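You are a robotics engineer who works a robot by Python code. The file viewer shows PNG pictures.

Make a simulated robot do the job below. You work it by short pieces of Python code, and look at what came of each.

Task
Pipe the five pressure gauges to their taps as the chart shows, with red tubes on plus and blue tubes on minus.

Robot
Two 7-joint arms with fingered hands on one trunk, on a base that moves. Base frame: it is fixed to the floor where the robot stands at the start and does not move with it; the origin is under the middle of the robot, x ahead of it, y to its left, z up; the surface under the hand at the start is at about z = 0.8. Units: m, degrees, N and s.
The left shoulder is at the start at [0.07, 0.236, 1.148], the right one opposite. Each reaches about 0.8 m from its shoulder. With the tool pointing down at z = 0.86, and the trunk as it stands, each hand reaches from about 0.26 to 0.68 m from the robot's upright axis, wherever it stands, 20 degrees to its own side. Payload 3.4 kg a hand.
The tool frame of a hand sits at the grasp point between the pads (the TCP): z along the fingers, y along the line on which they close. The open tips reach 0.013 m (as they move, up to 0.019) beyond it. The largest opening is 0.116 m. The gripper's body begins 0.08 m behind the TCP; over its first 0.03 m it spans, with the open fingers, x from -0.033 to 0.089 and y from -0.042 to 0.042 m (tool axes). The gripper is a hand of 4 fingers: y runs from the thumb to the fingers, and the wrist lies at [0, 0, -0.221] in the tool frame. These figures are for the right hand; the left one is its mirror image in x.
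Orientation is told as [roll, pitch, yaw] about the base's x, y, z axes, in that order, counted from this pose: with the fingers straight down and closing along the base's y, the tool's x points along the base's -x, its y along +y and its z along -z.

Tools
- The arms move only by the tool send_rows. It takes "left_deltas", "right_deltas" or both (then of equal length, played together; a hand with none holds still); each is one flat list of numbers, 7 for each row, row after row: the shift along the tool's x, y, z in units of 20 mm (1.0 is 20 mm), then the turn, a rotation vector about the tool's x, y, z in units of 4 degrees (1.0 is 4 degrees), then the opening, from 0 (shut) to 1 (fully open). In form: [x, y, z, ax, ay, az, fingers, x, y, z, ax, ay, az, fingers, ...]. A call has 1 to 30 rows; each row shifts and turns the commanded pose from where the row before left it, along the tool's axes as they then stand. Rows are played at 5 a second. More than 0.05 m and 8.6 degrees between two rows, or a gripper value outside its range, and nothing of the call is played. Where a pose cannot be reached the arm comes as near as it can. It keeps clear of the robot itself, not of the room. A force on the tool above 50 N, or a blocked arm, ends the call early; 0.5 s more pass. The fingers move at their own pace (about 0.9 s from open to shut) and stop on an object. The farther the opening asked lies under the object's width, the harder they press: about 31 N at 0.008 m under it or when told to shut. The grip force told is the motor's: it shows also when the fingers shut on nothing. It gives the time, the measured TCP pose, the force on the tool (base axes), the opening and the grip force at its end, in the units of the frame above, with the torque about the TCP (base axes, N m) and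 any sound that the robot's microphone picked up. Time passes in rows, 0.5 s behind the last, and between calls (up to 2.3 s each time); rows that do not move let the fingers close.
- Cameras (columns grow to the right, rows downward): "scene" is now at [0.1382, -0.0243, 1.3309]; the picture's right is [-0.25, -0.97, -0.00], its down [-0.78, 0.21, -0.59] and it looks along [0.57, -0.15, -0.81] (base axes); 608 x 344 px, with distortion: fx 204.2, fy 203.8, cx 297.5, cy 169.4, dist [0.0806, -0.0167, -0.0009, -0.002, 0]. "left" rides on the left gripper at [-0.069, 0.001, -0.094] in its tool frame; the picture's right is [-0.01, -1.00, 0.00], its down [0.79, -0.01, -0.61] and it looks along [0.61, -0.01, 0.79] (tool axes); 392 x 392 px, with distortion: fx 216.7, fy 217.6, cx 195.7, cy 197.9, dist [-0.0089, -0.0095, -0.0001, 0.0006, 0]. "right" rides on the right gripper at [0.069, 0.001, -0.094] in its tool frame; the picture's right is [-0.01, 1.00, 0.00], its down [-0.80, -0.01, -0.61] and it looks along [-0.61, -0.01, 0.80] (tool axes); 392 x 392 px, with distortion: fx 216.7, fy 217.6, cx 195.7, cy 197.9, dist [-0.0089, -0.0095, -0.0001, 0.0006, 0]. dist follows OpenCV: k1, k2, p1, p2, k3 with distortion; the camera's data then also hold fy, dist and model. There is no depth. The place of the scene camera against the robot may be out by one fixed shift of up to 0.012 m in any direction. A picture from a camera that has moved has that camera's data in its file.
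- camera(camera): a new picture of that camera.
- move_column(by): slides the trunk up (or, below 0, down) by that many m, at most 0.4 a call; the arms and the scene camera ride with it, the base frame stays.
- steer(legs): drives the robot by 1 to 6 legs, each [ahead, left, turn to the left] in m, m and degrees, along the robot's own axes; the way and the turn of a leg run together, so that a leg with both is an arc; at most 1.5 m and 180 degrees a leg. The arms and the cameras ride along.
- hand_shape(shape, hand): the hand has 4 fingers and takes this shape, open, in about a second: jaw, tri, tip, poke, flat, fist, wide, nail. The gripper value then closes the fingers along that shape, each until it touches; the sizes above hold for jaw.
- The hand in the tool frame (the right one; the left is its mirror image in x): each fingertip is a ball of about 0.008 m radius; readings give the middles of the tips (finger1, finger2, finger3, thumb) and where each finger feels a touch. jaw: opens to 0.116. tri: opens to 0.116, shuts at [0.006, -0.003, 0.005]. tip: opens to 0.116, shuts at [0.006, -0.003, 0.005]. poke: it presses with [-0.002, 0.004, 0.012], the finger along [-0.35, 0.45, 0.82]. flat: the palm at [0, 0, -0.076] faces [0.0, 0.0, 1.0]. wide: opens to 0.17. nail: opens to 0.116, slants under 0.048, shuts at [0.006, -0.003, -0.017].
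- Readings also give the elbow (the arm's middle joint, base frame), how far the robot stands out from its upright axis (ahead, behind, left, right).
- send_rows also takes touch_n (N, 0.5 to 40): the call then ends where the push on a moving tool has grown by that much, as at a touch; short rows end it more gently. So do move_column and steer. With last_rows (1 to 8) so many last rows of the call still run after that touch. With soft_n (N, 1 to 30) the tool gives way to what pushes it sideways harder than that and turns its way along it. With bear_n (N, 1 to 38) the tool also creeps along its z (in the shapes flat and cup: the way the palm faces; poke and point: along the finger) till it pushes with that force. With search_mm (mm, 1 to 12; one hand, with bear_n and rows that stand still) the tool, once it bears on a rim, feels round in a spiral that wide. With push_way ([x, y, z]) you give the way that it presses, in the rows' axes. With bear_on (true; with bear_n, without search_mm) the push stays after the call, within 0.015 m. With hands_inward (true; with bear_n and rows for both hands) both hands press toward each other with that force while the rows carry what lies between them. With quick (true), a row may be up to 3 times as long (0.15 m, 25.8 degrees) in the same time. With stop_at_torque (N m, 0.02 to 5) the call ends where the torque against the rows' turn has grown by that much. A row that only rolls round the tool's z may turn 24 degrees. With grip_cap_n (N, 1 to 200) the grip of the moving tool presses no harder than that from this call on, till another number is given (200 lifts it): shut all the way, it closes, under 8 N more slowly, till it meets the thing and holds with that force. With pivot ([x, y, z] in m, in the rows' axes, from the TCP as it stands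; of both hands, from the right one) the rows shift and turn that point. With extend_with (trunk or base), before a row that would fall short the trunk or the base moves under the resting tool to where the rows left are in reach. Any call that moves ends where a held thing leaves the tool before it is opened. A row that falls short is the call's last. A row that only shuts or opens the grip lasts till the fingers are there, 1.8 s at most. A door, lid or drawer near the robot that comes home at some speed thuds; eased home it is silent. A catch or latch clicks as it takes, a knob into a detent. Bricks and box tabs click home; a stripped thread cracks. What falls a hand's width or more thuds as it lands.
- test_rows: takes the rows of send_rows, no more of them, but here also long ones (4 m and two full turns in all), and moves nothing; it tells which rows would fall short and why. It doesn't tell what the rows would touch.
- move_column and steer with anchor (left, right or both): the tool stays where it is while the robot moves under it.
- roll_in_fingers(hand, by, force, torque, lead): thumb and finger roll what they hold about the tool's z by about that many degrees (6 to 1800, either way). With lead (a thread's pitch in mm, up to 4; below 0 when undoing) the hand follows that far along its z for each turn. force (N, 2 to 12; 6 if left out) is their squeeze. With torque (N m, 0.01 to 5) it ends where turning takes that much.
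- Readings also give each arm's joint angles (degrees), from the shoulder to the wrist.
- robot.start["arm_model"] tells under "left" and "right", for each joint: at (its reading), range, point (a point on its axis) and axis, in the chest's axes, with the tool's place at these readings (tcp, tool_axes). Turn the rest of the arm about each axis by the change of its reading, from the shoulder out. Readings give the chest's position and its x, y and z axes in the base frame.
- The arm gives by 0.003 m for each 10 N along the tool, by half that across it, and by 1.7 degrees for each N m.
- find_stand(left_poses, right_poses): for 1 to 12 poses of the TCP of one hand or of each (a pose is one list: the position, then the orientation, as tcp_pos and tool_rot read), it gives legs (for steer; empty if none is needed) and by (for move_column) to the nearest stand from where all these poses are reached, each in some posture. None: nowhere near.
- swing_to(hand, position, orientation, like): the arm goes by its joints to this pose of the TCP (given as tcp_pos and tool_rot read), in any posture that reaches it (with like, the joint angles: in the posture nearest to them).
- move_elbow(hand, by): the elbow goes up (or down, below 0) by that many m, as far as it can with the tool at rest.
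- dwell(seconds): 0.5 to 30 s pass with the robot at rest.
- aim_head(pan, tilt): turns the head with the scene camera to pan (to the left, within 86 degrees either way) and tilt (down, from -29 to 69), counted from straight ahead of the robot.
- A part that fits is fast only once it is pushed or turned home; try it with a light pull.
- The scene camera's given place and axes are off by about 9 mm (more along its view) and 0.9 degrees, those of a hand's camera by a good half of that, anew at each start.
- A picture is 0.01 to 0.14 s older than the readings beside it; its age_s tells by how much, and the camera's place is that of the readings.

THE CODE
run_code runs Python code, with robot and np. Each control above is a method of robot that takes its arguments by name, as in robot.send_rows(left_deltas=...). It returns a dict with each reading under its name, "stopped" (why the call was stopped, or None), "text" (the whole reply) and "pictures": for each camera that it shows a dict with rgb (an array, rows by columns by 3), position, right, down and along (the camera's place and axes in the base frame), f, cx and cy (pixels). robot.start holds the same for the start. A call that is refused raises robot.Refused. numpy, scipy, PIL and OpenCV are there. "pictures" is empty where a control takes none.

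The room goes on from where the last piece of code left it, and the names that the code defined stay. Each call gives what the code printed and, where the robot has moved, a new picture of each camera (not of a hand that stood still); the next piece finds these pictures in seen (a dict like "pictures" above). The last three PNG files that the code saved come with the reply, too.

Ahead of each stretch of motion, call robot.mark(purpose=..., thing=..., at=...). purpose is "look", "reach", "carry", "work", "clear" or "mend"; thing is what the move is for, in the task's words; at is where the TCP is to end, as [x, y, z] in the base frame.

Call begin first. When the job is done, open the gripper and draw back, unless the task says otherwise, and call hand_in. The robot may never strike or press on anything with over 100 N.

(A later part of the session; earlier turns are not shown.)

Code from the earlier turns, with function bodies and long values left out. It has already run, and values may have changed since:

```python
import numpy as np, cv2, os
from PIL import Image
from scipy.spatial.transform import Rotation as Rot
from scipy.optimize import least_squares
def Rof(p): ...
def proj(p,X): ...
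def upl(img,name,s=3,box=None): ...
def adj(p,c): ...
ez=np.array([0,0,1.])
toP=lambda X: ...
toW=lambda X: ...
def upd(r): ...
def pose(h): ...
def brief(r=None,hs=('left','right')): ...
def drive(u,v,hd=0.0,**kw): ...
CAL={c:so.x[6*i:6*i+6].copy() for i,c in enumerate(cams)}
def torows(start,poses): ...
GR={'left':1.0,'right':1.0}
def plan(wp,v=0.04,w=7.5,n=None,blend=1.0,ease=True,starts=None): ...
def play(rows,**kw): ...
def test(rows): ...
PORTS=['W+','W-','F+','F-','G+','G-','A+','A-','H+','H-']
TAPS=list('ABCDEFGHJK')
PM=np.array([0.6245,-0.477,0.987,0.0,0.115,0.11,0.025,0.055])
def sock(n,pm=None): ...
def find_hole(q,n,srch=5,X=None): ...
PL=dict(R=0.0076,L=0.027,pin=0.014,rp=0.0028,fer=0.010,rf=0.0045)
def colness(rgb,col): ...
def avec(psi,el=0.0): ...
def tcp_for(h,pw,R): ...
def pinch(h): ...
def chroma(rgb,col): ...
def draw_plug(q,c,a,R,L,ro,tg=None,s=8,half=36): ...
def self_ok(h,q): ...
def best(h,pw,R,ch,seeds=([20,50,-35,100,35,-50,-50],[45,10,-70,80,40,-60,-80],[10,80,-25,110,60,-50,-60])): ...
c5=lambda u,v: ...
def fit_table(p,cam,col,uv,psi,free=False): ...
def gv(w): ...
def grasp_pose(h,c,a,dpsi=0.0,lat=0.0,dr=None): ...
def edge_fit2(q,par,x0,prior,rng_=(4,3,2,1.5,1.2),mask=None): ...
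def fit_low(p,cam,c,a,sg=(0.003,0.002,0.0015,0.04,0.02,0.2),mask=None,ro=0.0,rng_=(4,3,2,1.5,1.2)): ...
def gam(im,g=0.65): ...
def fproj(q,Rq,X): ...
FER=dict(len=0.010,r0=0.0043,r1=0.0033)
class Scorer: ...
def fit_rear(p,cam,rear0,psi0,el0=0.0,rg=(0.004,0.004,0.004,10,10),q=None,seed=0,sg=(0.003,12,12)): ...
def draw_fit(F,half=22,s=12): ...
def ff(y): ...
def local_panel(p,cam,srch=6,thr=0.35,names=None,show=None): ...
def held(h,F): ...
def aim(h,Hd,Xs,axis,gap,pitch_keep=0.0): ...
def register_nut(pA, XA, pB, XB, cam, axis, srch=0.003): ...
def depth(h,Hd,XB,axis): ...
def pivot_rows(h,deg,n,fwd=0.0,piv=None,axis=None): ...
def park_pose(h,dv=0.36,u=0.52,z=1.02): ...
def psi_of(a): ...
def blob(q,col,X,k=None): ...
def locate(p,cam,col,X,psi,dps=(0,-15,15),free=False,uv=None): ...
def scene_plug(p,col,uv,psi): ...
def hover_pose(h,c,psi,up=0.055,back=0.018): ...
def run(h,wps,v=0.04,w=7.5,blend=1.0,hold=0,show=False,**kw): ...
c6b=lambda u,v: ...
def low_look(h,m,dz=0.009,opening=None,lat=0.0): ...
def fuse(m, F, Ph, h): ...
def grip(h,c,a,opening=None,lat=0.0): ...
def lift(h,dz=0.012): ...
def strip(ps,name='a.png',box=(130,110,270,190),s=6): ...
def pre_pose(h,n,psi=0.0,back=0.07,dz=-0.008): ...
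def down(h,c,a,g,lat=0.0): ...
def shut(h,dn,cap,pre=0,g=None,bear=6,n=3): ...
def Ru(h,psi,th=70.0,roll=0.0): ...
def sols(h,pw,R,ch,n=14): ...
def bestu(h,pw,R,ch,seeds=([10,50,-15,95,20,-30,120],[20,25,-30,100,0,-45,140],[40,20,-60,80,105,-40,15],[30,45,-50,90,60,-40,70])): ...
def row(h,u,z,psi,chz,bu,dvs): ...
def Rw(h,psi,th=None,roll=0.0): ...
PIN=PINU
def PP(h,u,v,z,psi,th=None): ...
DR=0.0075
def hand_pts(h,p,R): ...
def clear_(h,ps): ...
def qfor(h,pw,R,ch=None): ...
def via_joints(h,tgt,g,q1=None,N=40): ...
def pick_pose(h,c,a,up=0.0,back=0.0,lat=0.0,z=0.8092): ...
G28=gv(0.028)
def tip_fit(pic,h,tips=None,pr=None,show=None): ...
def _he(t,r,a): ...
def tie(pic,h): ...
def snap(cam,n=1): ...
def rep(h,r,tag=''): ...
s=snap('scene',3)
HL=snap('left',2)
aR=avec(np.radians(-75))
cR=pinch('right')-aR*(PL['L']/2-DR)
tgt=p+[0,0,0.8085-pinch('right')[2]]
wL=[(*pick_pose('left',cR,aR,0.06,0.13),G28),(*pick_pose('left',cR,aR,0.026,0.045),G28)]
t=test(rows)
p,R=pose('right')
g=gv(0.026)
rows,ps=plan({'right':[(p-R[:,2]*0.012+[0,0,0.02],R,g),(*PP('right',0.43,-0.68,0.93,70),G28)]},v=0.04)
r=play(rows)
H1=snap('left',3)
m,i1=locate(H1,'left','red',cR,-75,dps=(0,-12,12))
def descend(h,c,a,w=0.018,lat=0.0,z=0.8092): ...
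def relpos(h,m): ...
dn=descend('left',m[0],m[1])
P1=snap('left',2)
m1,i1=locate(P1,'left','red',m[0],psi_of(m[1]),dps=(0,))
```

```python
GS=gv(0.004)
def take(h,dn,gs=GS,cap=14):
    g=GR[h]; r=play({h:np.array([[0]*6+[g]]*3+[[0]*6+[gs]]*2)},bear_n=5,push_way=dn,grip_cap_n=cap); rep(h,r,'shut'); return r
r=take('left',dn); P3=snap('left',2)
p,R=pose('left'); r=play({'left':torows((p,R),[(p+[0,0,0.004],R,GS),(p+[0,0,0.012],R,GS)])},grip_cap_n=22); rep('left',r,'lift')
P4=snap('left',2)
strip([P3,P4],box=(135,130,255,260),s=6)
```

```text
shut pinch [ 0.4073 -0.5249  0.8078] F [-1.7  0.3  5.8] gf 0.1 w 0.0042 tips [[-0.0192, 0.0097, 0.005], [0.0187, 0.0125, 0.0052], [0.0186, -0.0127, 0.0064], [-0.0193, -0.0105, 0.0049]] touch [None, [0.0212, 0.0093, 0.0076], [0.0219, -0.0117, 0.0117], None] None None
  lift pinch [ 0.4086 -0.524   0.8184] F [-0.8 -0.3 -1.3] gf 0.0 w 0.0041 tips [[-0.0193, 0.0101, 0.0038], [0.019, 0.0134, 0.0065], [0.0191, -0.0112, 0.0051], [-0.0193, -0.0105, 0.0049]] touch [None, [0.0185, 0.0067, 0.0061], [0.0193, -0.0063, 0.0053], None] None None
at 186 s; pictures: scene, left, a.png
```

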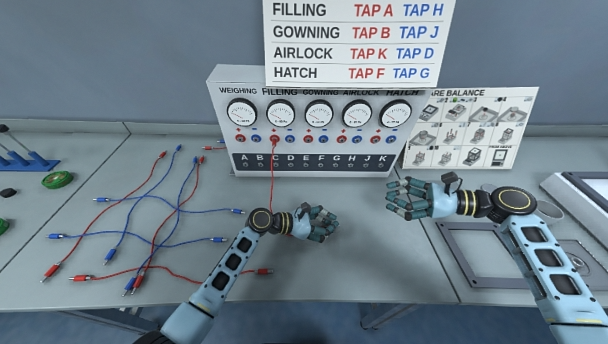

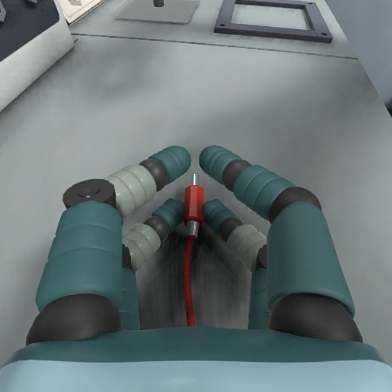

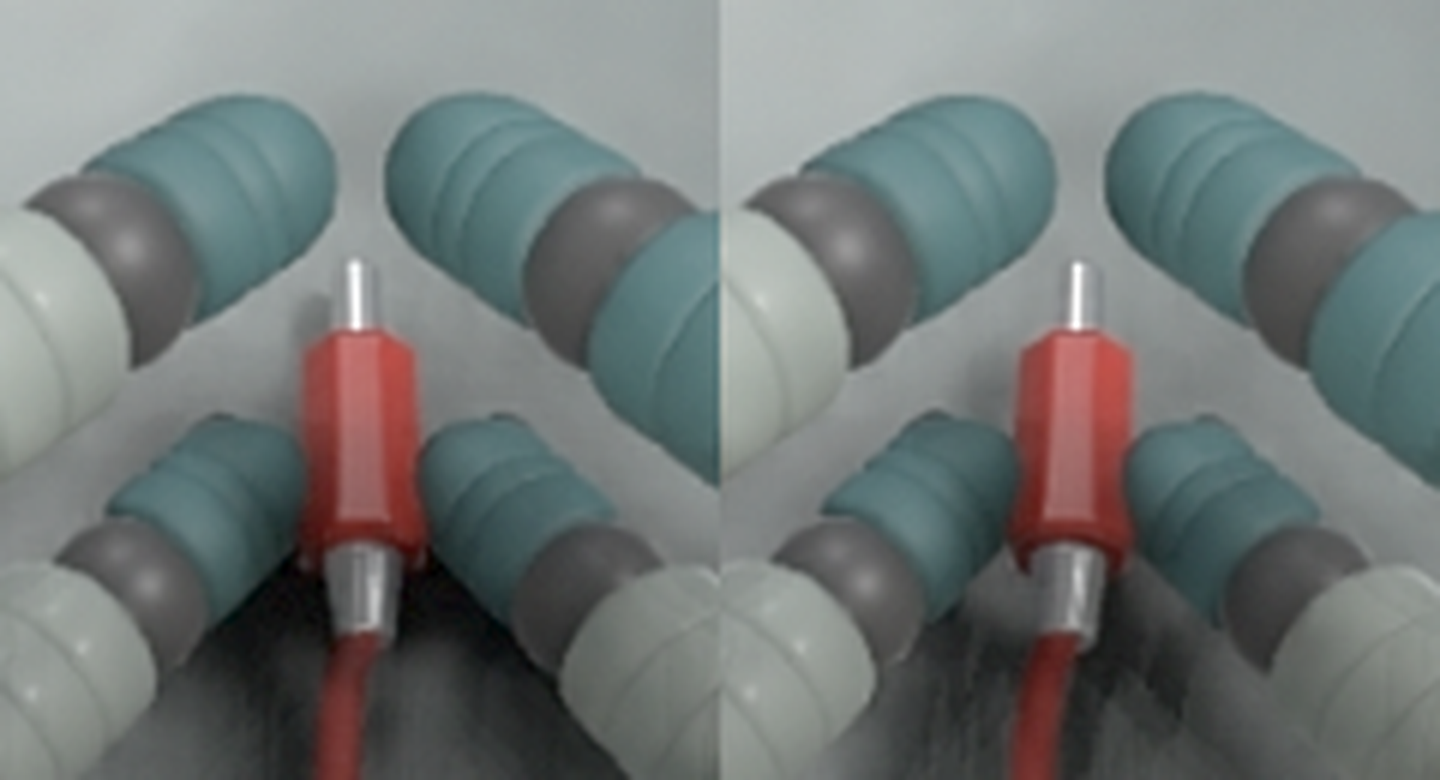

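```python
r=play({'left':np.zeros((1,7))},grip_cap_n=22); rep('left',r,'shut')
P5=snap('left',3)
strip([P4,P5],box=(135,130,255,260),s=6)
```

```text
shut pinch [ 0.4085 -0.5241  0.8185] F [ 0.3  0.4 -0.3] gf 22.0 w 0.0011 tips [[-0.0187, 0.0058, 0.0044], [0.0188, 0.0107, 0.0052], [0.0191, -0.0112, 0.0051], [-0.0188, -0.0041, 0.0032]] touch [None, [0.0195, 0.0069, 0.0048], [0.0186, -0.006, 0.0052], None] None None
at 186 s; pictures: scene, a.png
```

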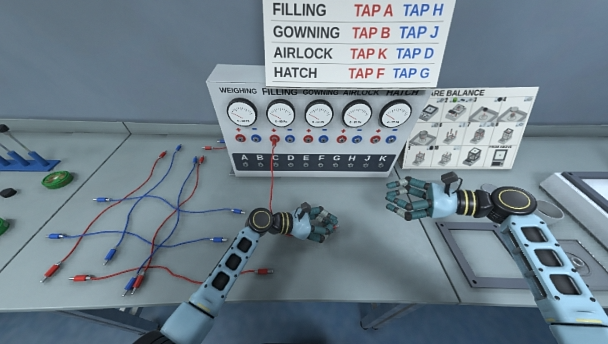

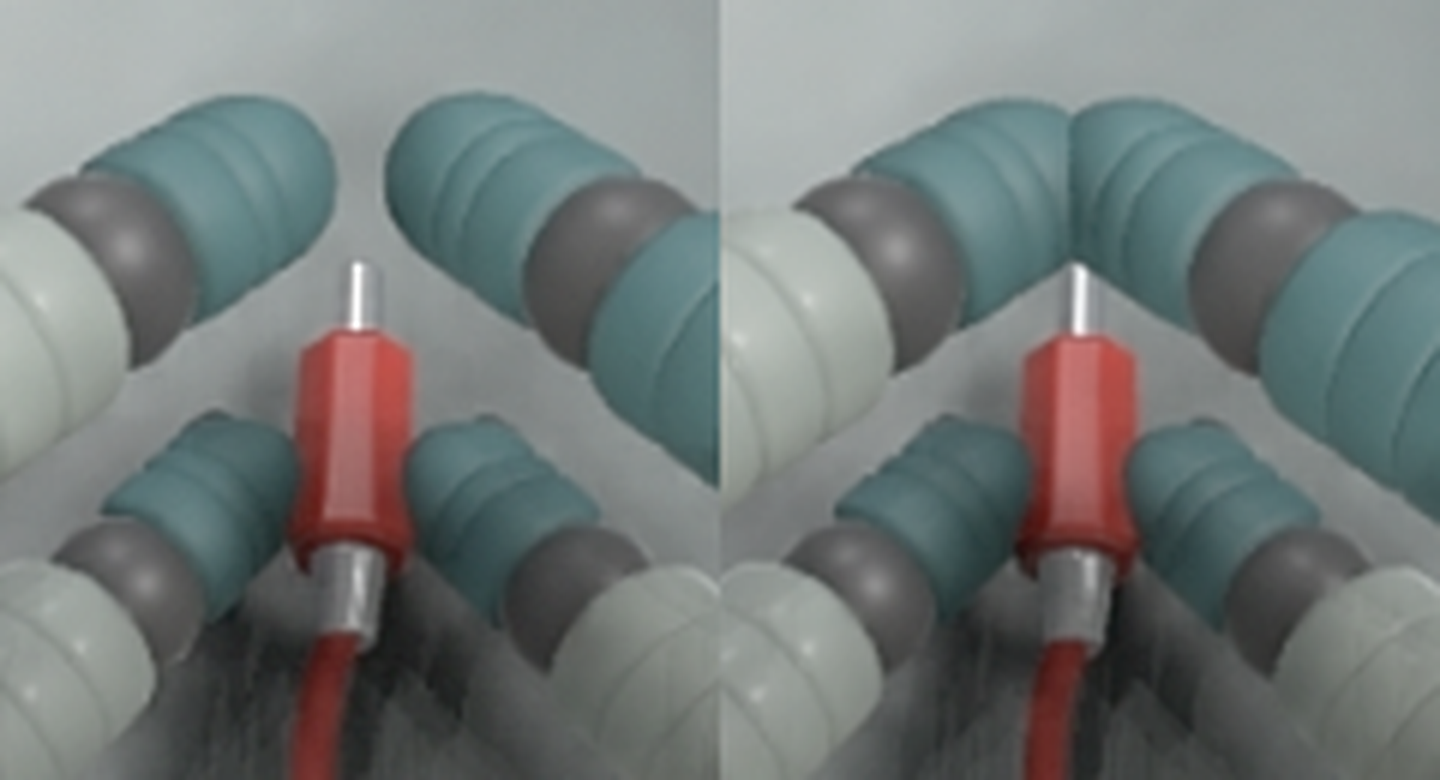

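```python
REACH=PL['L']+PL['pin']-DR
def pre_pose(h,n,gap=0.02,dz=0.0):
    R=Rw(h,0.0); return tcp_for(h,sock(n)+toW([-REACH-gap,0,dz]),R),R
robot.mark(purpose='carry',thing='red tube to tap A',at=[float(x) for x in pre_pose('left','A',-0.014)[0]])
w=[(*PP('left',0.385,-0.47,0.885,-68),0),(*PP('left',0.385,-0.27,0.895,-42),0),(*PP('left',0.48,-0.225,0.88,-8),0),(*pre_pose('left','A'),0)]
r=run('left',w,v=0.035,w=6.5,blend=1.5,show=True); rep('left',r); brief(r,['left'])
A1=snap('left',4); upl(A1['rgb'],'a.png',3); B1=snap('right',2); upl(B1['rgb'],'b.png',2)
```

```text
0 [ 0.406 -0.518  0.847] [  6.   3. -28.  90.  69. -54.  20.] e 0.000 0.0 wr [ 0.36 -0.31  0.92] el [ 0.09 -0.17  0.92]
    4 [ 0.386 -0.418  0.907] [ -8.  24. -26. 122.  58. -40.  48.] e 0.000 0.0 wr [ 0.28 -0.23  0.98] el [ 0.03 -0.07  0.93]
    8 [ 0.39  -0.284  0.913] [-28.  37.  -7. 132.  59. -26.  58.] e 0.000 0.0 wr [ 0.24 -0.14  0.98] el [-0.04 -0.    0.98]
    12 [ 0.454 -0.238  0.904] [-24.   8.  -5. 128.  21. -32.  74.] e 0.000 0.0 wr [ 0.25 -0.17  0.97] el [-0.04 -0.13  0.93]
    16 [ 0.559 -0.233  0.896] [ -4.  -9.  -5. 107. -12. -32.  93.] e 0.000 0.0 wr [ 0.35 -0.23  0.96] el [ 0.05 -0.21  0.92]
    17 [ 0.571 -0.234  0.895] [ -2.  -8.  -6. 105. -16. -32.  97.] e 0.000 0.0 wr [ 0.36 -0.23  0.96] el [ 0.06 -0.21  0.92]
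   pinch [ 0.5698 -0.2343  0.8756] F [-0.6  0.3  0.4] gf 22.3 w 0.0014 tips [[-0.0187, 0.0058, 0.0044], [0.0188, 0.0107, 0.0052], [0.0191, -0.0112, 0.0051], [-0.0188, -0.0041, 0.0032]] touch [None, [0.0188, 0.0066, 0.0045], [0.0191, -0.0062, 0.0055], None] None None
t 191.3 stopped: None {'left_touch': [None, [0.0188, 0.0066, 0.0045], [0.0191, -0.0062, 0.0055], None], "left joints allow a turn about the tool's z of": [360.0, 0.0]}
  left P [ 0.5713 -0.2343  0.8951] rotP [ -0.1 -72.3  -0.1] F [-0.6  0.3  0.4] w 0.0014 gf 22.3 q [ -2. -10.  -4. 105. -14. -31.  94.]
  chest [-0.0297 -0.4031  1.1901] hdg -0.37
at 191 s; pictures: scene, left, a.png, b.png
```

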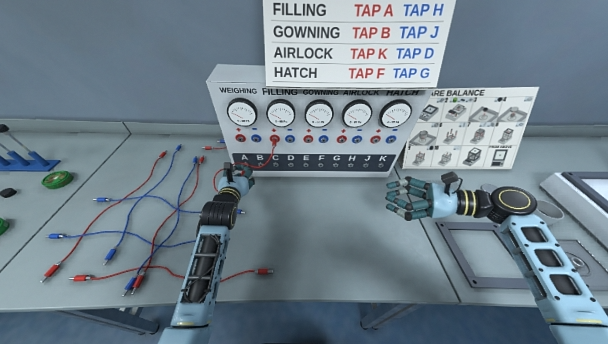

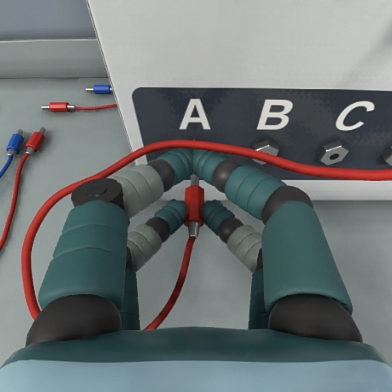

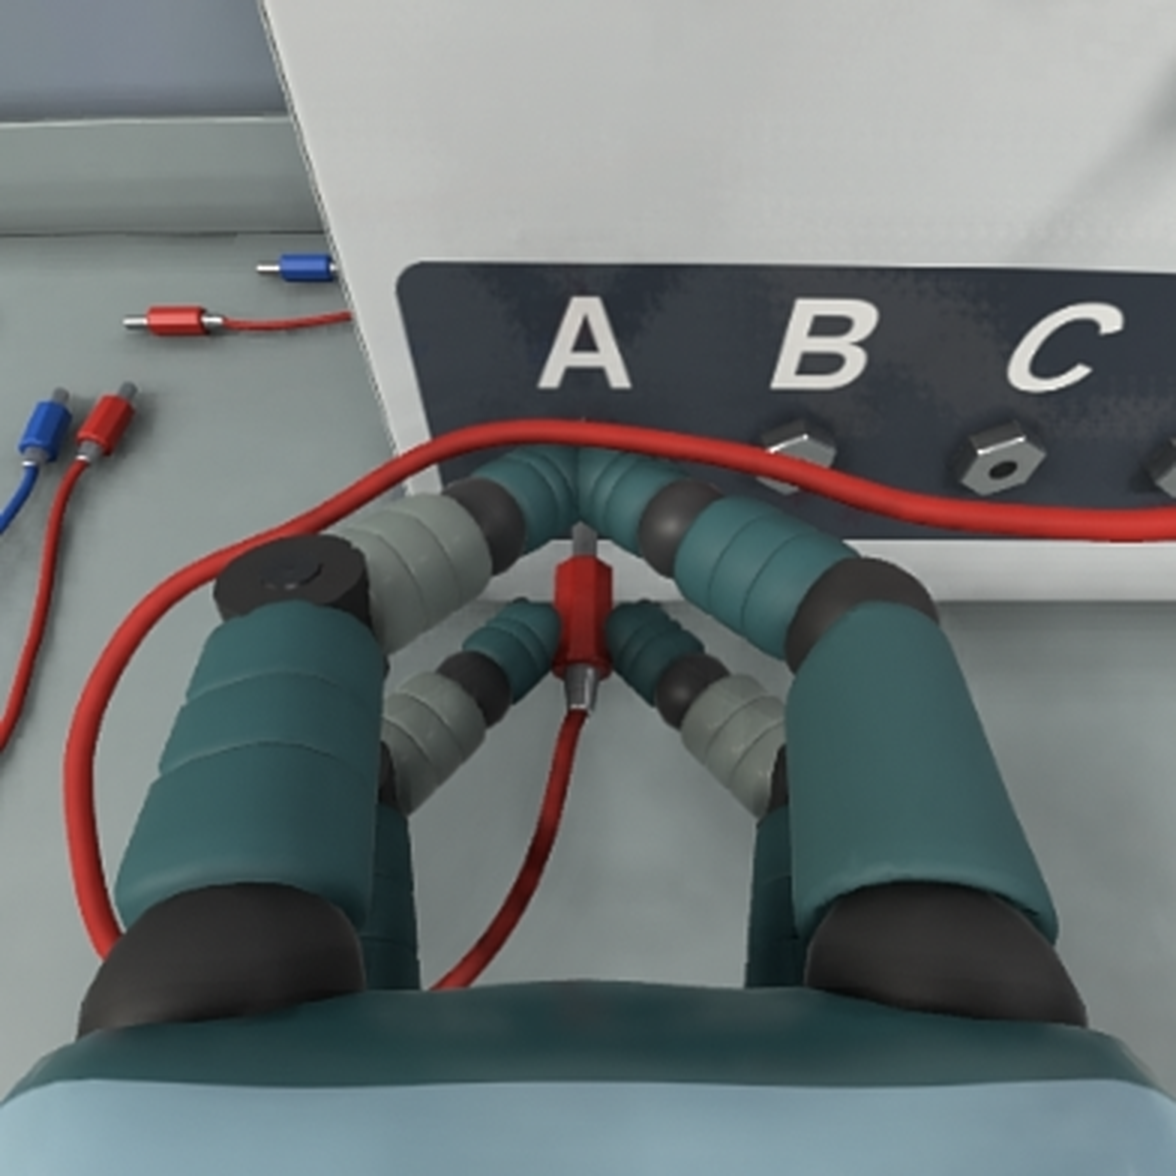

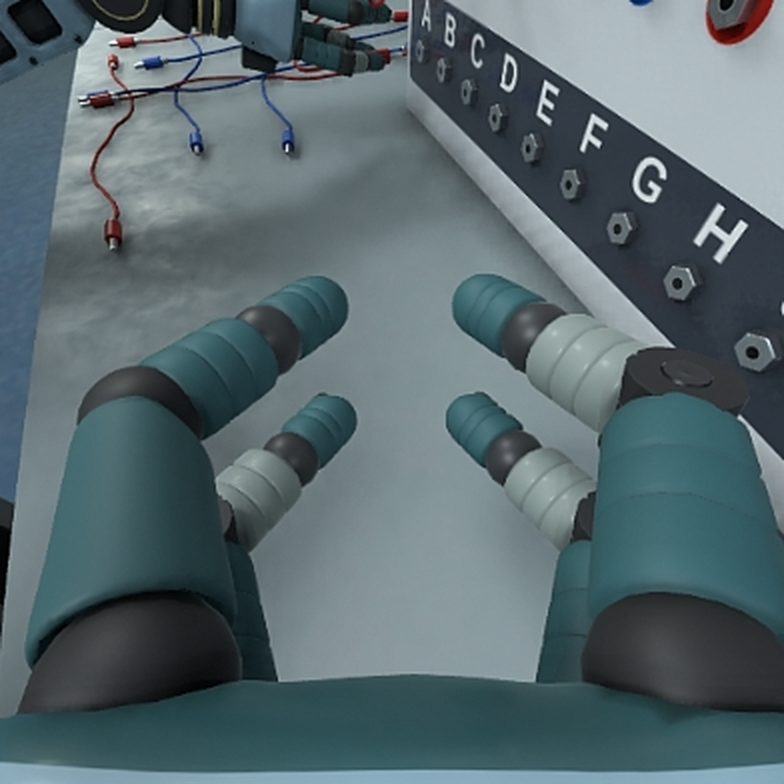

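```python
pics={}
for k,v in list(globals().items()):
    if isinstance(v,dict) and 'rgb' in v and 'position' in v and np.shape(v['rgb'])==(392,392,3):
        if not any(np.array_equal(v['rgb'],w['rgb']) for w in pics.values()): pics[k]=v
tiles=[]
for k,v in pics.items():
    if toP(v['along'])[0]>0.15:
        t=cv2.resize(v['rgb'],(260,260),interpolation=cv2.INTER_AREA); cv2.putText(t,k,(3,250),0,0.7,(255,255,0),2); tiles.append(t); print(k,toP(v['position']),toP(v['along']).round(2))
while len(tiles)%7: tiles.append(np.zeros((260,260,3),np.uint8))
Image.fromarray(np.vstack([np.hstack(tiles[i:i+7]) for i in range(0,len(tiles),7)])).save('a.png')
```

```text
q [ 0.484  -0.3025  0.9484] [ 0.37  0.39 -0.85]
A1 [ 0.5028 -0.233   0.9894] [ 0.57 -0.01 -0.82]
B1 [ 0.408  -0.7441  1.046 ] [ 0.19  0.54 -0.82]
D1 [ 0.3731 -0.4639  0.9809] [ 0.76  0.63 -0.16]
D2 [ 0.5383 -0.3884  0.8966] [ 0.18  0.97 -0.17]
D3 [ 0.5383 -0.3887  0.8966] [ 0.18  0.97 -0.17]
D4 [0.4048 0.017  1.0422] [ 0.98 -0.13 -0.17]
G1 [ 0.401  -0.2569  0.872 ] [0.41 0.91 0.07]
I1 [ 0.4426 -0.3419  0.9955] [ 1.   -0.03  0.08]
I2 [ 0.4722 -0.3472  1.0078] [1.   0.02 0.04]
I3 [ 0.488  -0.3468  1.0068] [1.   0.01 0.04]
I4 [ 0.4877 -0.3492  1.0074] [1.   0.01 0.04]
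I [ 0.4947 -0.3475  0.9827] [0.97 0.02 0.26]
I5 [ 0.4879 -0.3468  1.0076] [1.   0.01 0.04]
I6 [ 0.4871 -0.3488  0.9819] [0.97 0.02 0.26]
K2 [ 0.4308 -0.4595  0.9288] [ 0.71 -0.7   0.07]
K3 [ 0.3416 -0.4371  0.9636] [ 0.54 -0.54 -0.65]
L2 [ 0.3422 -0.2543  0.8758] [ 0.98 -0.16  0.08]
La [ 0.4157 -0.1833  0.8778] [ 0.58 -0.82  0.07]
L3 [ 0.3295 -0.2201  0.9362] [ 0.94 -0.16 -0.3 ]
l [ 0.3295 -0.2201  0.9362] [ 0.94 -0.16 -0.3 ]
r_ [ 0.3622 -0.6578  1.0329] [ 1.   -0.01  0.08]
L0 [ 0.3295 -0.2201  0.9362] [ 0.94 -0.16 -0.3 ]
P2 [ 0.4879 -0.2928  0.923 ] [ 0.38  0.39 -0.84]
at 191 s; pictures: a.png
```

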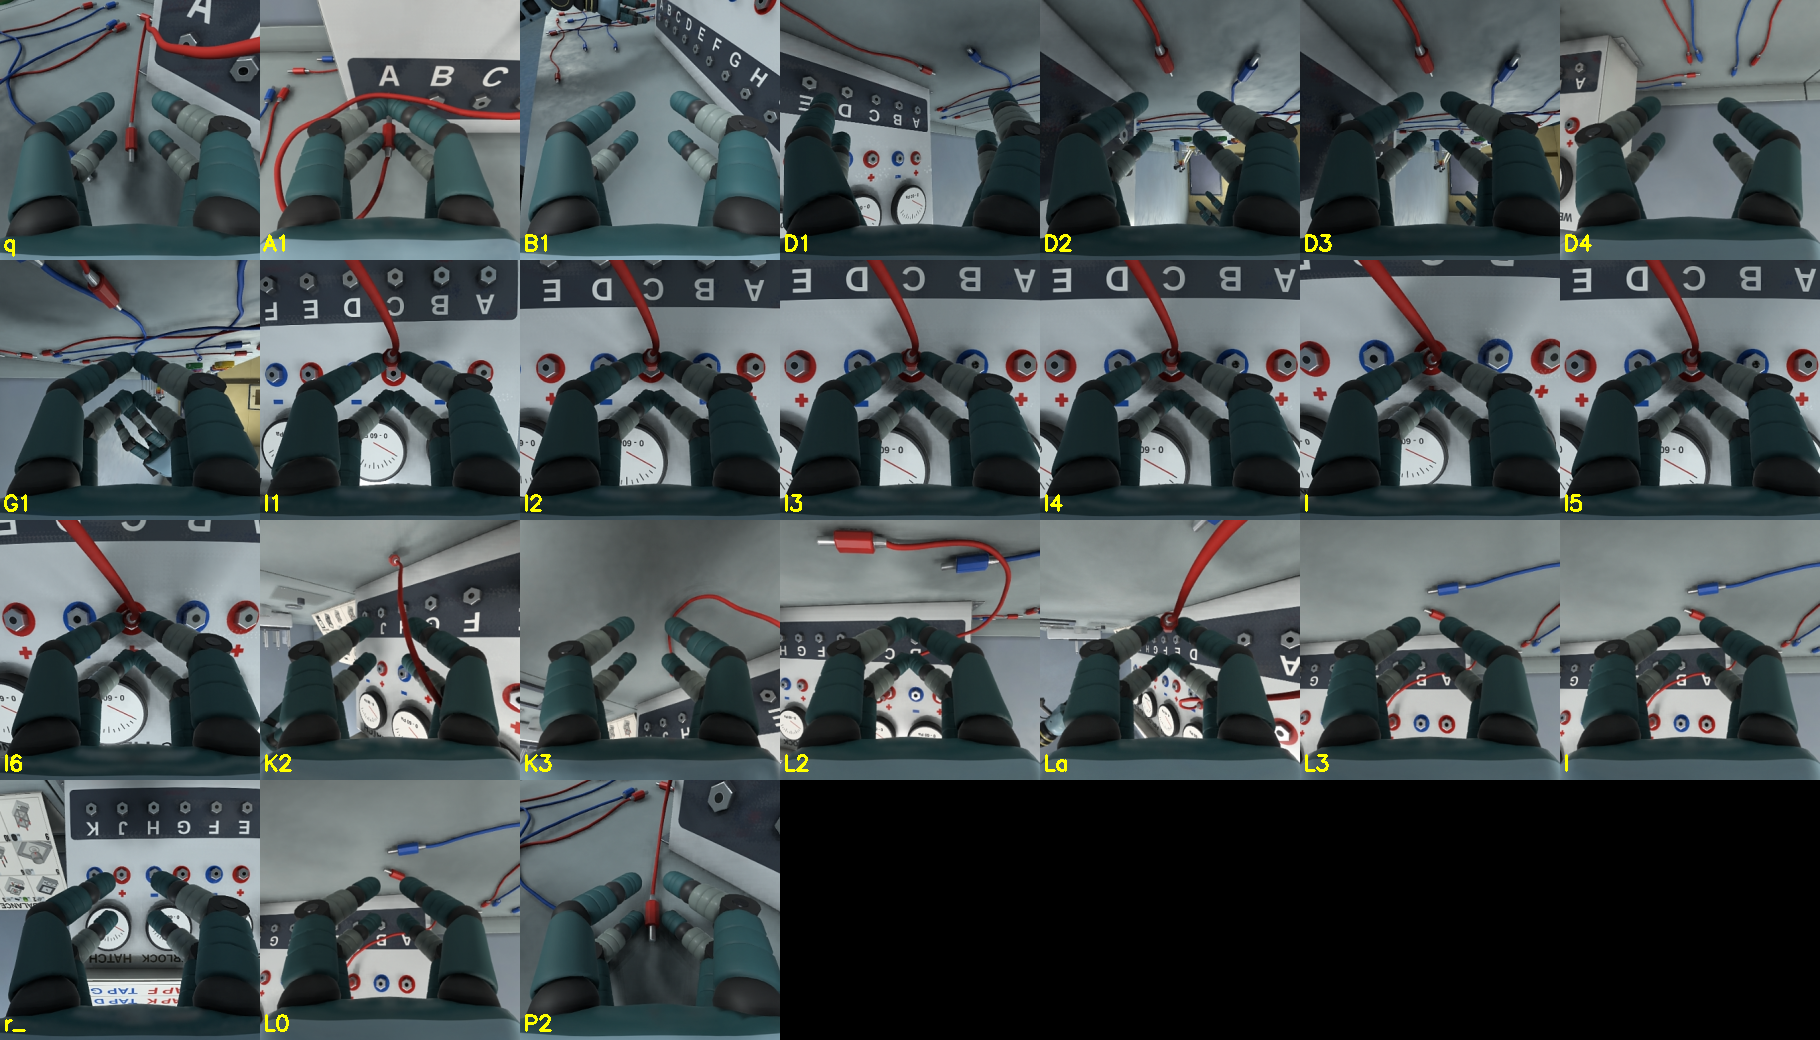

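```python
PAX=avec(PM[3]); PY=np.cross(ez,PAX); PO=toW([PM[0],PM[1],0.0]); RPAN=np.array([PAX,PY,ez]).T
def pan2w(X): return PO+np.asarray(X)@RPAN.T
SK={n:(sock(n)-PO)@RPAN for n in PORTS+list(TAPS)}
def cam6(q,x):
    # small correction of a camera about its own place (world axes)
    o=dict(q); R=Rot.from_rotvec(x[3:]).as_matrix()@Rof(q); o['position']=q['position']+x[:3]; o['right'],o['down'],o['along']=R.T; return o
def holes_q(q,names=None,srch=6,thr=0.3):
    o={}
    for n in names or PORTS+list(TAPS):
        f=find_hole(q,n,srch,X=pan2w(SK[n]))
        if f is not None and f[1]>thr: o[n]=f[0]
    return o
def pnp(q,X,U,sig=0.25,sp=0.004,sr=0.6):
    x=np.zeros(6)
    for s_,loss in((1.5,'soft_l1'),(sig,'cauchy')):
        r=least_squares(lambda x:np.r_[((proj(cam6(q,x),X)-U)/s_).ravel(),x[:3]/sp,x[3:]/np.radians(sr)],x,loss=loss,f_scale=1.5,x_scale=0.001); x=r.x
    return x,proj(cam6(q,x),X)-U
def ortho(q,y0,y1,z0,z1,d,res=0.0005):
    ys=np.arange(y1,y0,-res); zs=np.arange(z1,z0,-res); G=np.stack(np.meshgrid(ys,zs),-1); X=pan2w(np.dstack([np.full(G.shape[:2],d),G]))
    uv=fproj(q,Rof(q),X).astype(np.float32); c=(X-q['position'])@Rof(q); bad=(c[...,2]<0.02)|(np.hypot(c[...,0],c[...,1])>1.4*c[...,2]); uv[bad]=-9
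    return cv2.remap(q['rgb'],uv[...,0],uv[...,1],cv2.INTER_CUBIC)
SRC={}; ims=[]
for k,h in(('I1','right'),('r_','right'),('D1','right'),('B1','right')):
    q=adj(pics[k],CAL[h]); o=holes_q(q,thr=0.4); ns=list(o); x,r=pnp(q,pan2w([SK[n] for n in ns]),np.array([o[n] for n in ns])); print(k,x.round(4),dict(zip(ns,r.round(1).tolist())))
    SRC[k]=cam6(q,x); ims.append(ortho(SRC[k],-0.31,0.31,0.84,1.1,0.009,0.0007))
Image.fromarray(np.vstack([np.hstack(ims[:2]),np.hstack(ims[2:])])).save('a.png')
```

```text
I1 [ 0.0017  0.0007  0.0011  0.0016  0.0025 -0.004 ] {'W+': [-0.6, 0.9], 'F+': [-0.0, -0.4], 'G+': [-0.0, 0.2], 'G-': [-0.1, 0.2], 'A': [0.0, -0.1], 'B': [0.0, -0.0], 'C': [-0.1, -0.0], 'D': [0.3, -0.1], 'E': [0.2, -0.0]}
r_ [ 0.0009  0.0014  0.0007 -0.0013  0.0023 -0.0037] {'G+': [-0.0, -0.1], 'G-': [-0.0, 0.3], 'A+': [-0.0, 0.0], 'H+': [0.1, -0.1], 'E': [-0.1, -0.1], 'F': [0.1, 0.0], 'G': [-0.0, 0.1], 'H': [0.0, -0.1], 'J': [-0.1, 0.0], 'K': [0.0, -0.0]}
D1 [-0.0006  0.0029  0.0001 -0.0005  0.0011  0.0002] {'W+': [-0.0, -0.1], 'W-': [0.1, 0.1], 'F+': [-0.1, 0.2], 'A': [-0.0, -0.1], 'B': [-0.0, -0.0], 'C': [-0.1, -0.1], 'D': [0.0, 0.1], 'E': [0.1, -0.1]}
B1 [ 0.0009  0.0022 -0.0013 -0.0012  0.0012 -0.001 ] {'E': [-0.0, 0.1], 'F': [0.1, -0.0], 'G': [0.0, -0.1], 'H': [-0.1, 0.1], 'J': [0.0, -0.0]}
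at 191 s; pictures: a.png
```

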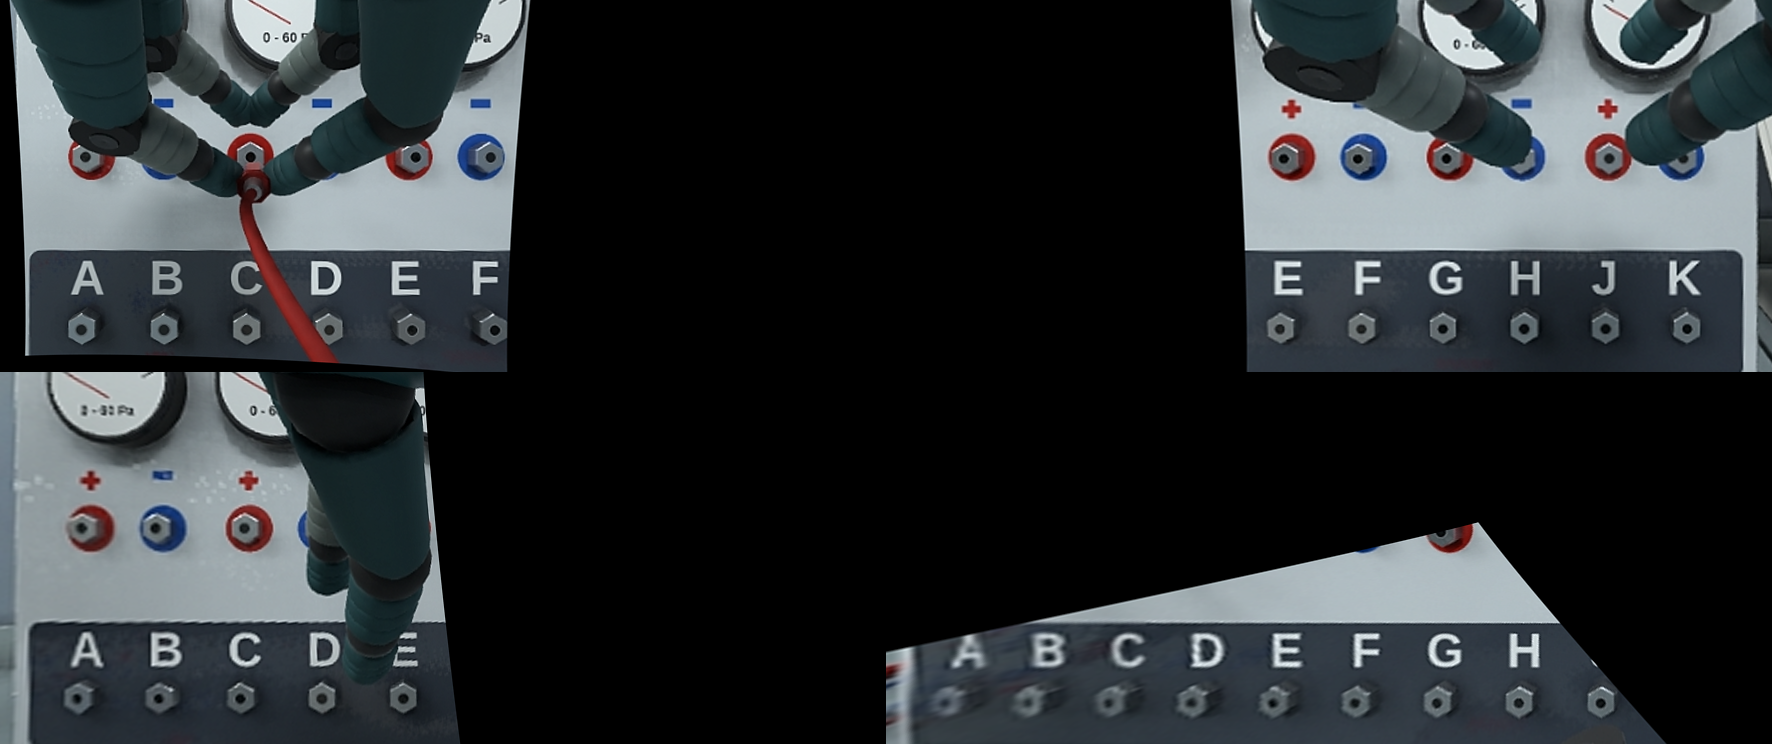

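```python
RES=0.0004
def feat_c(n): return SK[n][1:]+([0,0.0345] if n in PORTS else [0,0.0325])
def feat_h(n): return (0.0112,0.0108) if n in PORTS else (0.0168,0.0196)
def patch(q,n,d,mg=0.0):
    c=feat_c(n); hy,hz=feat_h(n); ny=int(round((hy+mg)/RES)); nz=int(round((hz+mg)/RES))
    G=np.stack(np.meshgrid(c[0]-np.arange(-ny,ny+1)*RES,c[1]-np.arange(-nz,nz+1)*RES),-1); X=pan2w(np.dstack([np.full(G.shape[:2],d),G]))
    cc=(X-q['position'])@Rof(q); uv=fproj(q,Rof(q),X).astype(np.float32)
    ok=(cc[...,2]>0.02)&(np.hypot(cc[...,0],cc[...,1])<1.35*cc[...,2])&(uv.min(-1)>1)&(uv.max(-1)<390)
    return cv2.remap(q['rgb'].astype(np.float32),uv[...,0],uv[...,1],cv2.INTER_CUBIC),ok,uv
def fimg(im,n):
    im=np.clip(im,0,None); g=np.sqrt(im[...,1] if n in PORTS and n[1]=='+' else im[...,0] if n in PORTS else im.mean(2)); return cv2.GaussianBlur(g,(0,0),1.2)
TSRC={'A':'I1','B':'I1','C':'D1','D':'I1','E':'I1','F':'r_','G':'r_','H':'r_','J':'r_','K':'r_'}
def make_T(d):
    T={n:fimg(patch(SRC[TSRC[n]],n,d)[0],n) for n in TSRC}
    for n in PORTS: T[n]=fimg(patch(SRC['r_'],'G+',d)[0],n) if n[1]=='+' else fimg(patch(SRC['I1'],'F-',d)[0],n)
    return T
def bad_mask(rgb,fing=None):
    f=rgb.astype(np.float32); m=(colness(rgb,'red')>0.2)|((colness(rgb,'blue')>0.33)&(f[...,2]>70))
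    return cv2.dilate(m.astype(np.uint8),np.ones((5,5),np.uint8))
def match(q,n,d,T,bad=None,mg=0.0048):
    im,ok,uv=patch(q,n,d,mg); t=T[n]; k=int(round(mg/RES))
    if bad is not None and n not in PORTS: ok&=cv2.remap(bad,uv[...,0],uv[...,1],cv2.INTER_NEAREST)==0
    M=cv2.erode(ok.astype(np.uint8),np.ones((5,5),np.uint8)).astype(np.float32)
    if M[k:-k,k:-k].mean()<0.55: return None
    g=fimg(im,n).astype(np.float32); g=(g-g.mean())*M; t=(t-t.mean()).astype(np.float32); one=np.ones_like(t); cor=lambda A,B:cv2.matchTemplate(A,B,cv2.TM_CCORR).astype(np.float64)
    N=cor(M,one)+1e-6; sg_=cor(g,one); st=cor(M,t); cc=(cor(g,t)-sg_*st/N)/np.sqrt(np.clip((cor(g*g,one)-sg_**2/N)*(cor(M,t*t)-st**2/N),1e-9,None))
    i,j=np.unravel_index(cc.argmax(),cc.shape)
    if min(i,j)==0 or i==cc.shape[0]-1 or j==cc.shape[1]-1: return None
    sub=lambda a,b,c:0.5*(a-c)/(a-2*b+c)
    c=feat_c(n)-np.array([j-k+sub(*cc[i,j-1:j+2]),i-k+sub(*cc[i-1:i+2,j])])*RES
    return proj(q,pan2w(np.r_[d,c]))[0],cc[i,j]
def measure(q,d,T,thr=0.9,hthr=0.36,srch=5):
    bad=bad_mask(q['rgb']); F={}
    for n in PORTS+list(TAPS):
        o=match(q,n,d,T,bad)
        if o is not None and o[1]>thr: F['t'+n]=(np.r_[d,feat_c(n)],o[0],o[1])
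    for n,u in holes_q(q,srch=srch,thr=hthr).items(): F['h'+n]=(SK[n],u,1)
    return F
for d in(0.008,0.009,0.010,0.011):
    T=make_T(d); out=[]
    for k,q in list(SRC.items())+[('A1',adj(A1,CAL['left']))]:
        F=measure(q,d,T); x,r=pnp(q,pan2w([v[0] for v in F.values()]),np.array([v[1] for v in F.values()])); out.append('%s n%d %.3f'%(k,len(F),np.sqrt(np.mean(np.minimum(r**2,0.5)))))
    print(d,out); print('   A1',x.round(4),dict(zip(F,r.round(1).tolist())))
```

```text
0.008 ['I1 n16 0.239', 'r_ n18 0.133', 'D1 n14 0.110', 'B1 n13 0.107', 'A1 n4 0.130']
   A1 [ 0.0009  0.0008  0.0022  0.0018  0.0114 -0.0015] {'tA': [-0.0, -0.0], 'tB': [0.1, -0.0], 'tC': [-0.3, -0.0], 'hC': [0.2, 0.1]}
0.009 ['I1 n16 0.264', 'r_ n18 0.180', 'D1 n14 0.206', 'B1 n13 0.214', 'A1 n4 0.274']
   A1 [ 0.0018  0.0025  0.0031 -0.0025  0.0185 -0.0063] {'tA': [0.1, -0.1], 'tB': [-0.1, 0.1], 'tC': [-1.6, -0.1], 'hC': [0.2, 0.2]}
0.01 ['I1 n16 0.272', 'r_ n18 0.180', 'D1 n14 0.276', 'B1 n11 0.127', 'A1 n4 0.384']
   A1 [0.0007 0.0002 0.0012 0.0054 0.0037 0.0089] {'tA': [-0.1, -0.1], 'tB': [0.3, 0.1], 'tC': [-0.2, -0.2], 'hC': [3.0, 1.4]}
0.011 ['I1 n15 0.264', 'r_ n16 0.061', 'D1 n13 0.346', 'B1 n9 0.294', 'A1 n4 0.450']
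   A1 [0.0008 0.0016 0.0011 0.0015 0.0031 0.006 ] {'tA': [-0.0, -0.1], 'tB': [0.1, 0.2], 'tC': [-1.4, -0.2], 'hC': [3.2, 1.7]}
at 191 s; pictures: none, as the robot has not moved
```

```python
for d in(0.007,0.0074,0.0078,0.0082):
    T=make_T(d); out=[]
    for k,q in list(SRC.items())+[('A1',adj(A1,CAL['left']))]:
        F=measure(q,d,T); x,r=pnp(q,pan2w([v[0] for v in F.values()]),np.array([v[1] for v in F.values()])); out.append('%s n%d %.3f'%(k,len(F),np.sqrt(np.mean(np.minimum(r**2,0.5)))))
    print(d,out); print('   A1',x.round(4),dict(zip(F,r.round(1).tolist())))
```

```text
0.007 ['I1 n16 0.206', 'r_ n18 0.094', 'D1 n14 0.062', 'B1 n13 0.089', 'A1 n4 0.114']
   A1 [-0.0014  0.      0.0004  0.0036 -0.0055 -0.0002] {'tA': [0.0, 0.1], 'tB': [-0.0, -0.1], 'tC': [0.2, -0.0], 'hC': [-0.2, 0.0]}
0.0074 ['I1 n16 0.195', 'r_ n18 0.062', 'D1 n14 0.059', 'B1 n13 0.073', 'A1 n4 0.033']
   A1 [-0.0005  0.0003  0.001   0.0029  0.0007 -0.0007] {'tA': [0.0, 0.0], 'tB': [0.0, -0.0], 'tC': [0.0, -0.0], 'hC': [-0.0, 0.1]}
0.0078 ['I1 n16 0.233', 'r_ n18 0.099', 'D1 n14 0.089', 'B1 n13 0.090', 'A1 n4 0.087']
   A1 [ 0.0004  0.0007  0.0017  0.002   0.0077 -0.0013] {'tA': [-0.0, -0.0], 'tB': [0.1, -0.0], 'tC': [-0.2, -0.0], 'hC': [0.1, 0.1]}
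0.0082 ['I1 n16 0.245', 'r_ n18 0.157', 'D1 n14 0.133', 'B1 n13 0.126', 'A1 n4 0.181']
   A1 [ 0.0012  0.001   0.0026  0.0015  0.0147 -0.0018] {'tA': [-0.0, -0.1], 'tB': [0.1, 0.0], 'tC': [-0.4, -0.1], 'hC': [0.3, 0.1]}
at 191 s; pictures: none, as the robot has not moved
```

```python
DF=0.0074; TT=make_T(DF)
def panel_cam(pic,h,verbose=True,thr=0.88):
    q0=adj(pic,CAL[h]); q=q0
    for it in range(2):
        F=measure(q,DF,TT,thr=thr,srch=6 if it==0 else 2.5); x,r=pnp(q0,pan2w([v[0] for v in F.values()]),np.array([v[1] for v in F.values()]),sig=0.15,sp=0.003,sr=0.4); q=cam6(q0,x)
    if verbose: print('  panel fit',x.round(4),dict(zip(F,r.round(1).tolist())))
    # where the panel's points lie in the frame of the readings
    M=Rof(q0)@Rof(q).T
    return (lambda n:q0['position']+M@(pan2w(SK[n])-q['position'])),M@PAX,q,F
def held_edges(q,rear,a,ro):
    L=PL['L']; b=np.cross(ez,a); b/=np.linalg.norm(b); d=np.cross(a,b); Rr=PL['R']/np.cos(np.pi/8); t=ro+np.pi/8+np.arange(9)*np.pi/4
    V=Rr*(np.outer(np.cos(t),b)+np.outer(np.sin(t),d)); seg=[]
    def line(A,B,n,k):
        for f in (np.arange(n)+.5)/n: seg.append((A+(B-A)*f,B-A,k))
    for i in(0,1,2): line(rear+a*L+V[i]*.85+V[i+1]*.15,rear+a*L+V[i]*.15+V[i+1]*.85,5,0)
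    for i in(0,3): line(rear+a*(L-0.0015)+V[i],rear+a*(L-0.011)+V[i],8,1)
    for i in(0,1,2): line(rear+V[i]*.85+V[i+1]*.15,rear+V[i]*.15+V[i+1]*.85,4,2)
    for i in(1,2): line(rear+a*0.002+V[i],rear+a*(L-0.002)+V[i],10,3)
    cf=rear-a*FER['len']
    for an in np.radians(np.linspace(50,130,6)): seg.append((cf+0.0026*(np.cos(an)*b+np.sin(an)*d),-np.sin(an)*b+np.cos(an)*d,4))
    for s_ in(1,-1):
        line(rear-a*0.005+s_*b*0.0036,cf+a*0.0005+s_*b*0.00305,5,5)
        line(rear+a*(L+0.005)+s_*b*PL['rp'],rear+a*(L+0.011)+s_*b*PL['rp'],4,6)
    for an in np.radians(np.linspace(50,130,5)): seg.append((rear+FER['r0']*(np.cos(an)*b+np.sin(an)*d),-np.sin(an)*b+np.cos(an)*d,7))
    X=np.array([s_[0] for s_ in seg]); D=np.array([s_[1] for s_ in seg]); D/=np.linalg.norm(D,axis=1,keepdims=True); Rq=Rof(q)
    U=fproj(q,Rq,X); Tn=fproj(q,Rq,X+D*0.0005)-U; Tn/=np.linalg.norm(Tn,axis=1,keepdims=True)
    return U,np.c_[Tn[:,1],-Tn[:,0]],np.array([s_[2] for s_ in seg])
def fit_held(pic,h,x0=None,sd=0.0004,verbose=True,dz0=0.0):
    q=adj(pic,CAL[h]); p,R=pic['pose']; pin_=p+R@PIN[h]; ps0=np.arctan2(*toP(R[:,2])[[1,0]]); a0=avec(ps0); b0=np.cross(ez,a0)
    def par(x):
        a=avec(ps0+x[3],x[4]); return pin_+b0*x[1]+ez*x[2]-a*x[0],a,x[5]
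    img=np.sqrt(q['rgb'].astype(np.float32))*16; g=img.mean(2,keepdims=True); img=g+(img-g)*1.2
    im=[cv2.resize(img[...,k],None,fx=4,fy=4,interpolation=cv2.INTER_CUBIC) for k in range(3)]
    def prof(U,N,s):
        G=((U[:,None]+s[None,:,None]*N[:,None]+.5)*4-.5).astype(np.float32); return np.stack([cv2.remap(i,G[...,0],G[...,1],cv2.INTER_LINEAR) for i in im],-1)
    W=np.array([1.5,1,0.8,0.4,1,0.7,0.5,0.7])
    def sco(x):
        U,N,K=held_edges(q,*par(x)); pr=prof(U,N,np.array([-0.8,0.8])); v=np.linalg.norm(pr[:,0]-pr[:,1],axis=1); return (W[K]*v/(v+25)).sum()
    if x0 is None:
        C=[np.array([dr,la,dz0,np.radians(ya),0,0]) for dr in np.arange(0.003,0.0125,0.0006) for la in np.arange(-0.0018,0.0019,0.0006) for ya in(-6,-3,0,3,6)]
        x=C[int(np.argmax([sco(c) for c in C]))]
    else: x=np.array(x0,float)
    for rg in(2.0,1.4,1.0,1.0):
        U,N,K=held_edges(q,*par(x)); s=np.arange(-rg-0.7,rg+0.71,0.1); pr=prof(U,N,s); dv=np.linalg.norm(pr[:,14:]-pr[:,:-14],axis=2); sm=s[7:-7]; k=dv.argmax(1); st=dv.max(1)
        ok=(k>0)&(k<len(sm)-1)&(st>7); tg=U+sm[k][:,None]*N; w=W[K]*st/(st+25)*ok
        f=lambda y:np.r_[((held_edges(q,*par(y))[0]-tg)*N).sum(1)*w/0.25,(y[2]-dz0)/sd*3,y[1]/0.002,y[4]/0.2,y[5]/0.2]
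        so=least_squares(f,x,loss='soft_l1',x_scale=[.001,.001,.001,.02,.02,.05]); x=so.x
    rear,a,ro=par(x); e=((held_edges(q,rear,a,ro)[0]-tg)*N).sum(1); tip=rear+a*(PL['L']+PL['pin'])
    F=dict(rear=rear,a=a,ro=ro,c=rear+a*PL['L']/2,q=q,x=x,tg=tg[ok],tip=tip,tipT=R.T@(tip-p),aT=R.T@a)
    if verbose: print('  held: dr %.4f lat %.4f dz %.4f yaw %.1f el %.1f roll %.1f'%(*x[:3],*np.degrees(x[3:])),'tipT',F['tipT'].round(4),'res',[round(float(e[ok&(K==j)].mean()),2) if (ok&(K==j)).any() else None for j in range(8)])
    return F
def show_held(F,half=38,s=7):
    return draw_plug(F['q'],F['c'],F['a'],PL['R'],PL['L'],F['ro'],F['tg'],s=s,half=half)
Fs=[fit_held(p_,'left') for p_ in(P1,P3,P4,P5,A1)]
Image.fromarray(np.hstack([show_held(F) for F in (Fs[1],Fs[3],Fs[4])])).save('a.png')
skA,axA,qA,FA=panel_cam(A1,'left'); print(toP(skA('A')),toP(Fs[-1]['tip']),toP(axA))
```

```text
held: dr 0.0096 lat 0.0002 dz -0.0000 yaw 1.0 el -1.7 roll 0.3 tipT [0.0107 0.0007 0.0329] res [0.04, 0.1, 0.2, 0.02, -0.12, 0.13, -0.3, -0.04]
  held: dr 0.0073 lat -0.0002 dz -0.0001 yaw 1.4 el -1.1 roll 0.4 tipT [0.0097 0.0006 0.035 ] res [0.03, -0.08, 0.49, -0.04, -0.09, -0.09, -0.18, 0.09]
  held: dr 0.0075 lat 0.0010 dz -0.0000 yaw -2.0 el -0.7 roll -0.3 tipT [ 0.0095 -0.0001  0.0347] res [-0.04, 0.11, 0.43, 0.12, -0.18, -0.05, 0.09, -0.14]
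  held: dr 0.0081 lat 0.0003 dz -0.0001 yaw -0.9 el -0.8 roll -1.6 tipT [ 0.0098 -0.0002  0.0342] res [0.02, 0.04, 0.35, 0.1, -0.28, -0.19, 0.12, -0.05]
  held: dr 0.0079 lat 0.0003 dz -0.0000 yaw -0.0 el 0.2 roll -3.4 tipT [0.0094 0.0003 0.0343] res [-0.11, -0.05, 0.07, 0.03, -0.13, 0.01, 0.2, 0.02]
  panel fit [-0.0006  0.0003  0.001   0.0032  0.0002 -0.0001] {'tA': [0.0, 0.0], 'tB': [-0.0, -0.1], 'tC': [0.0, -0.0], 'hC': [-0.1, 0.1]}
[ 0.6222 -0.2343  0.8745] [ 0.6012 -0.2341  0.8757] [1.     0.0061 0.0004]
at 191 s; pictures: a.png
```

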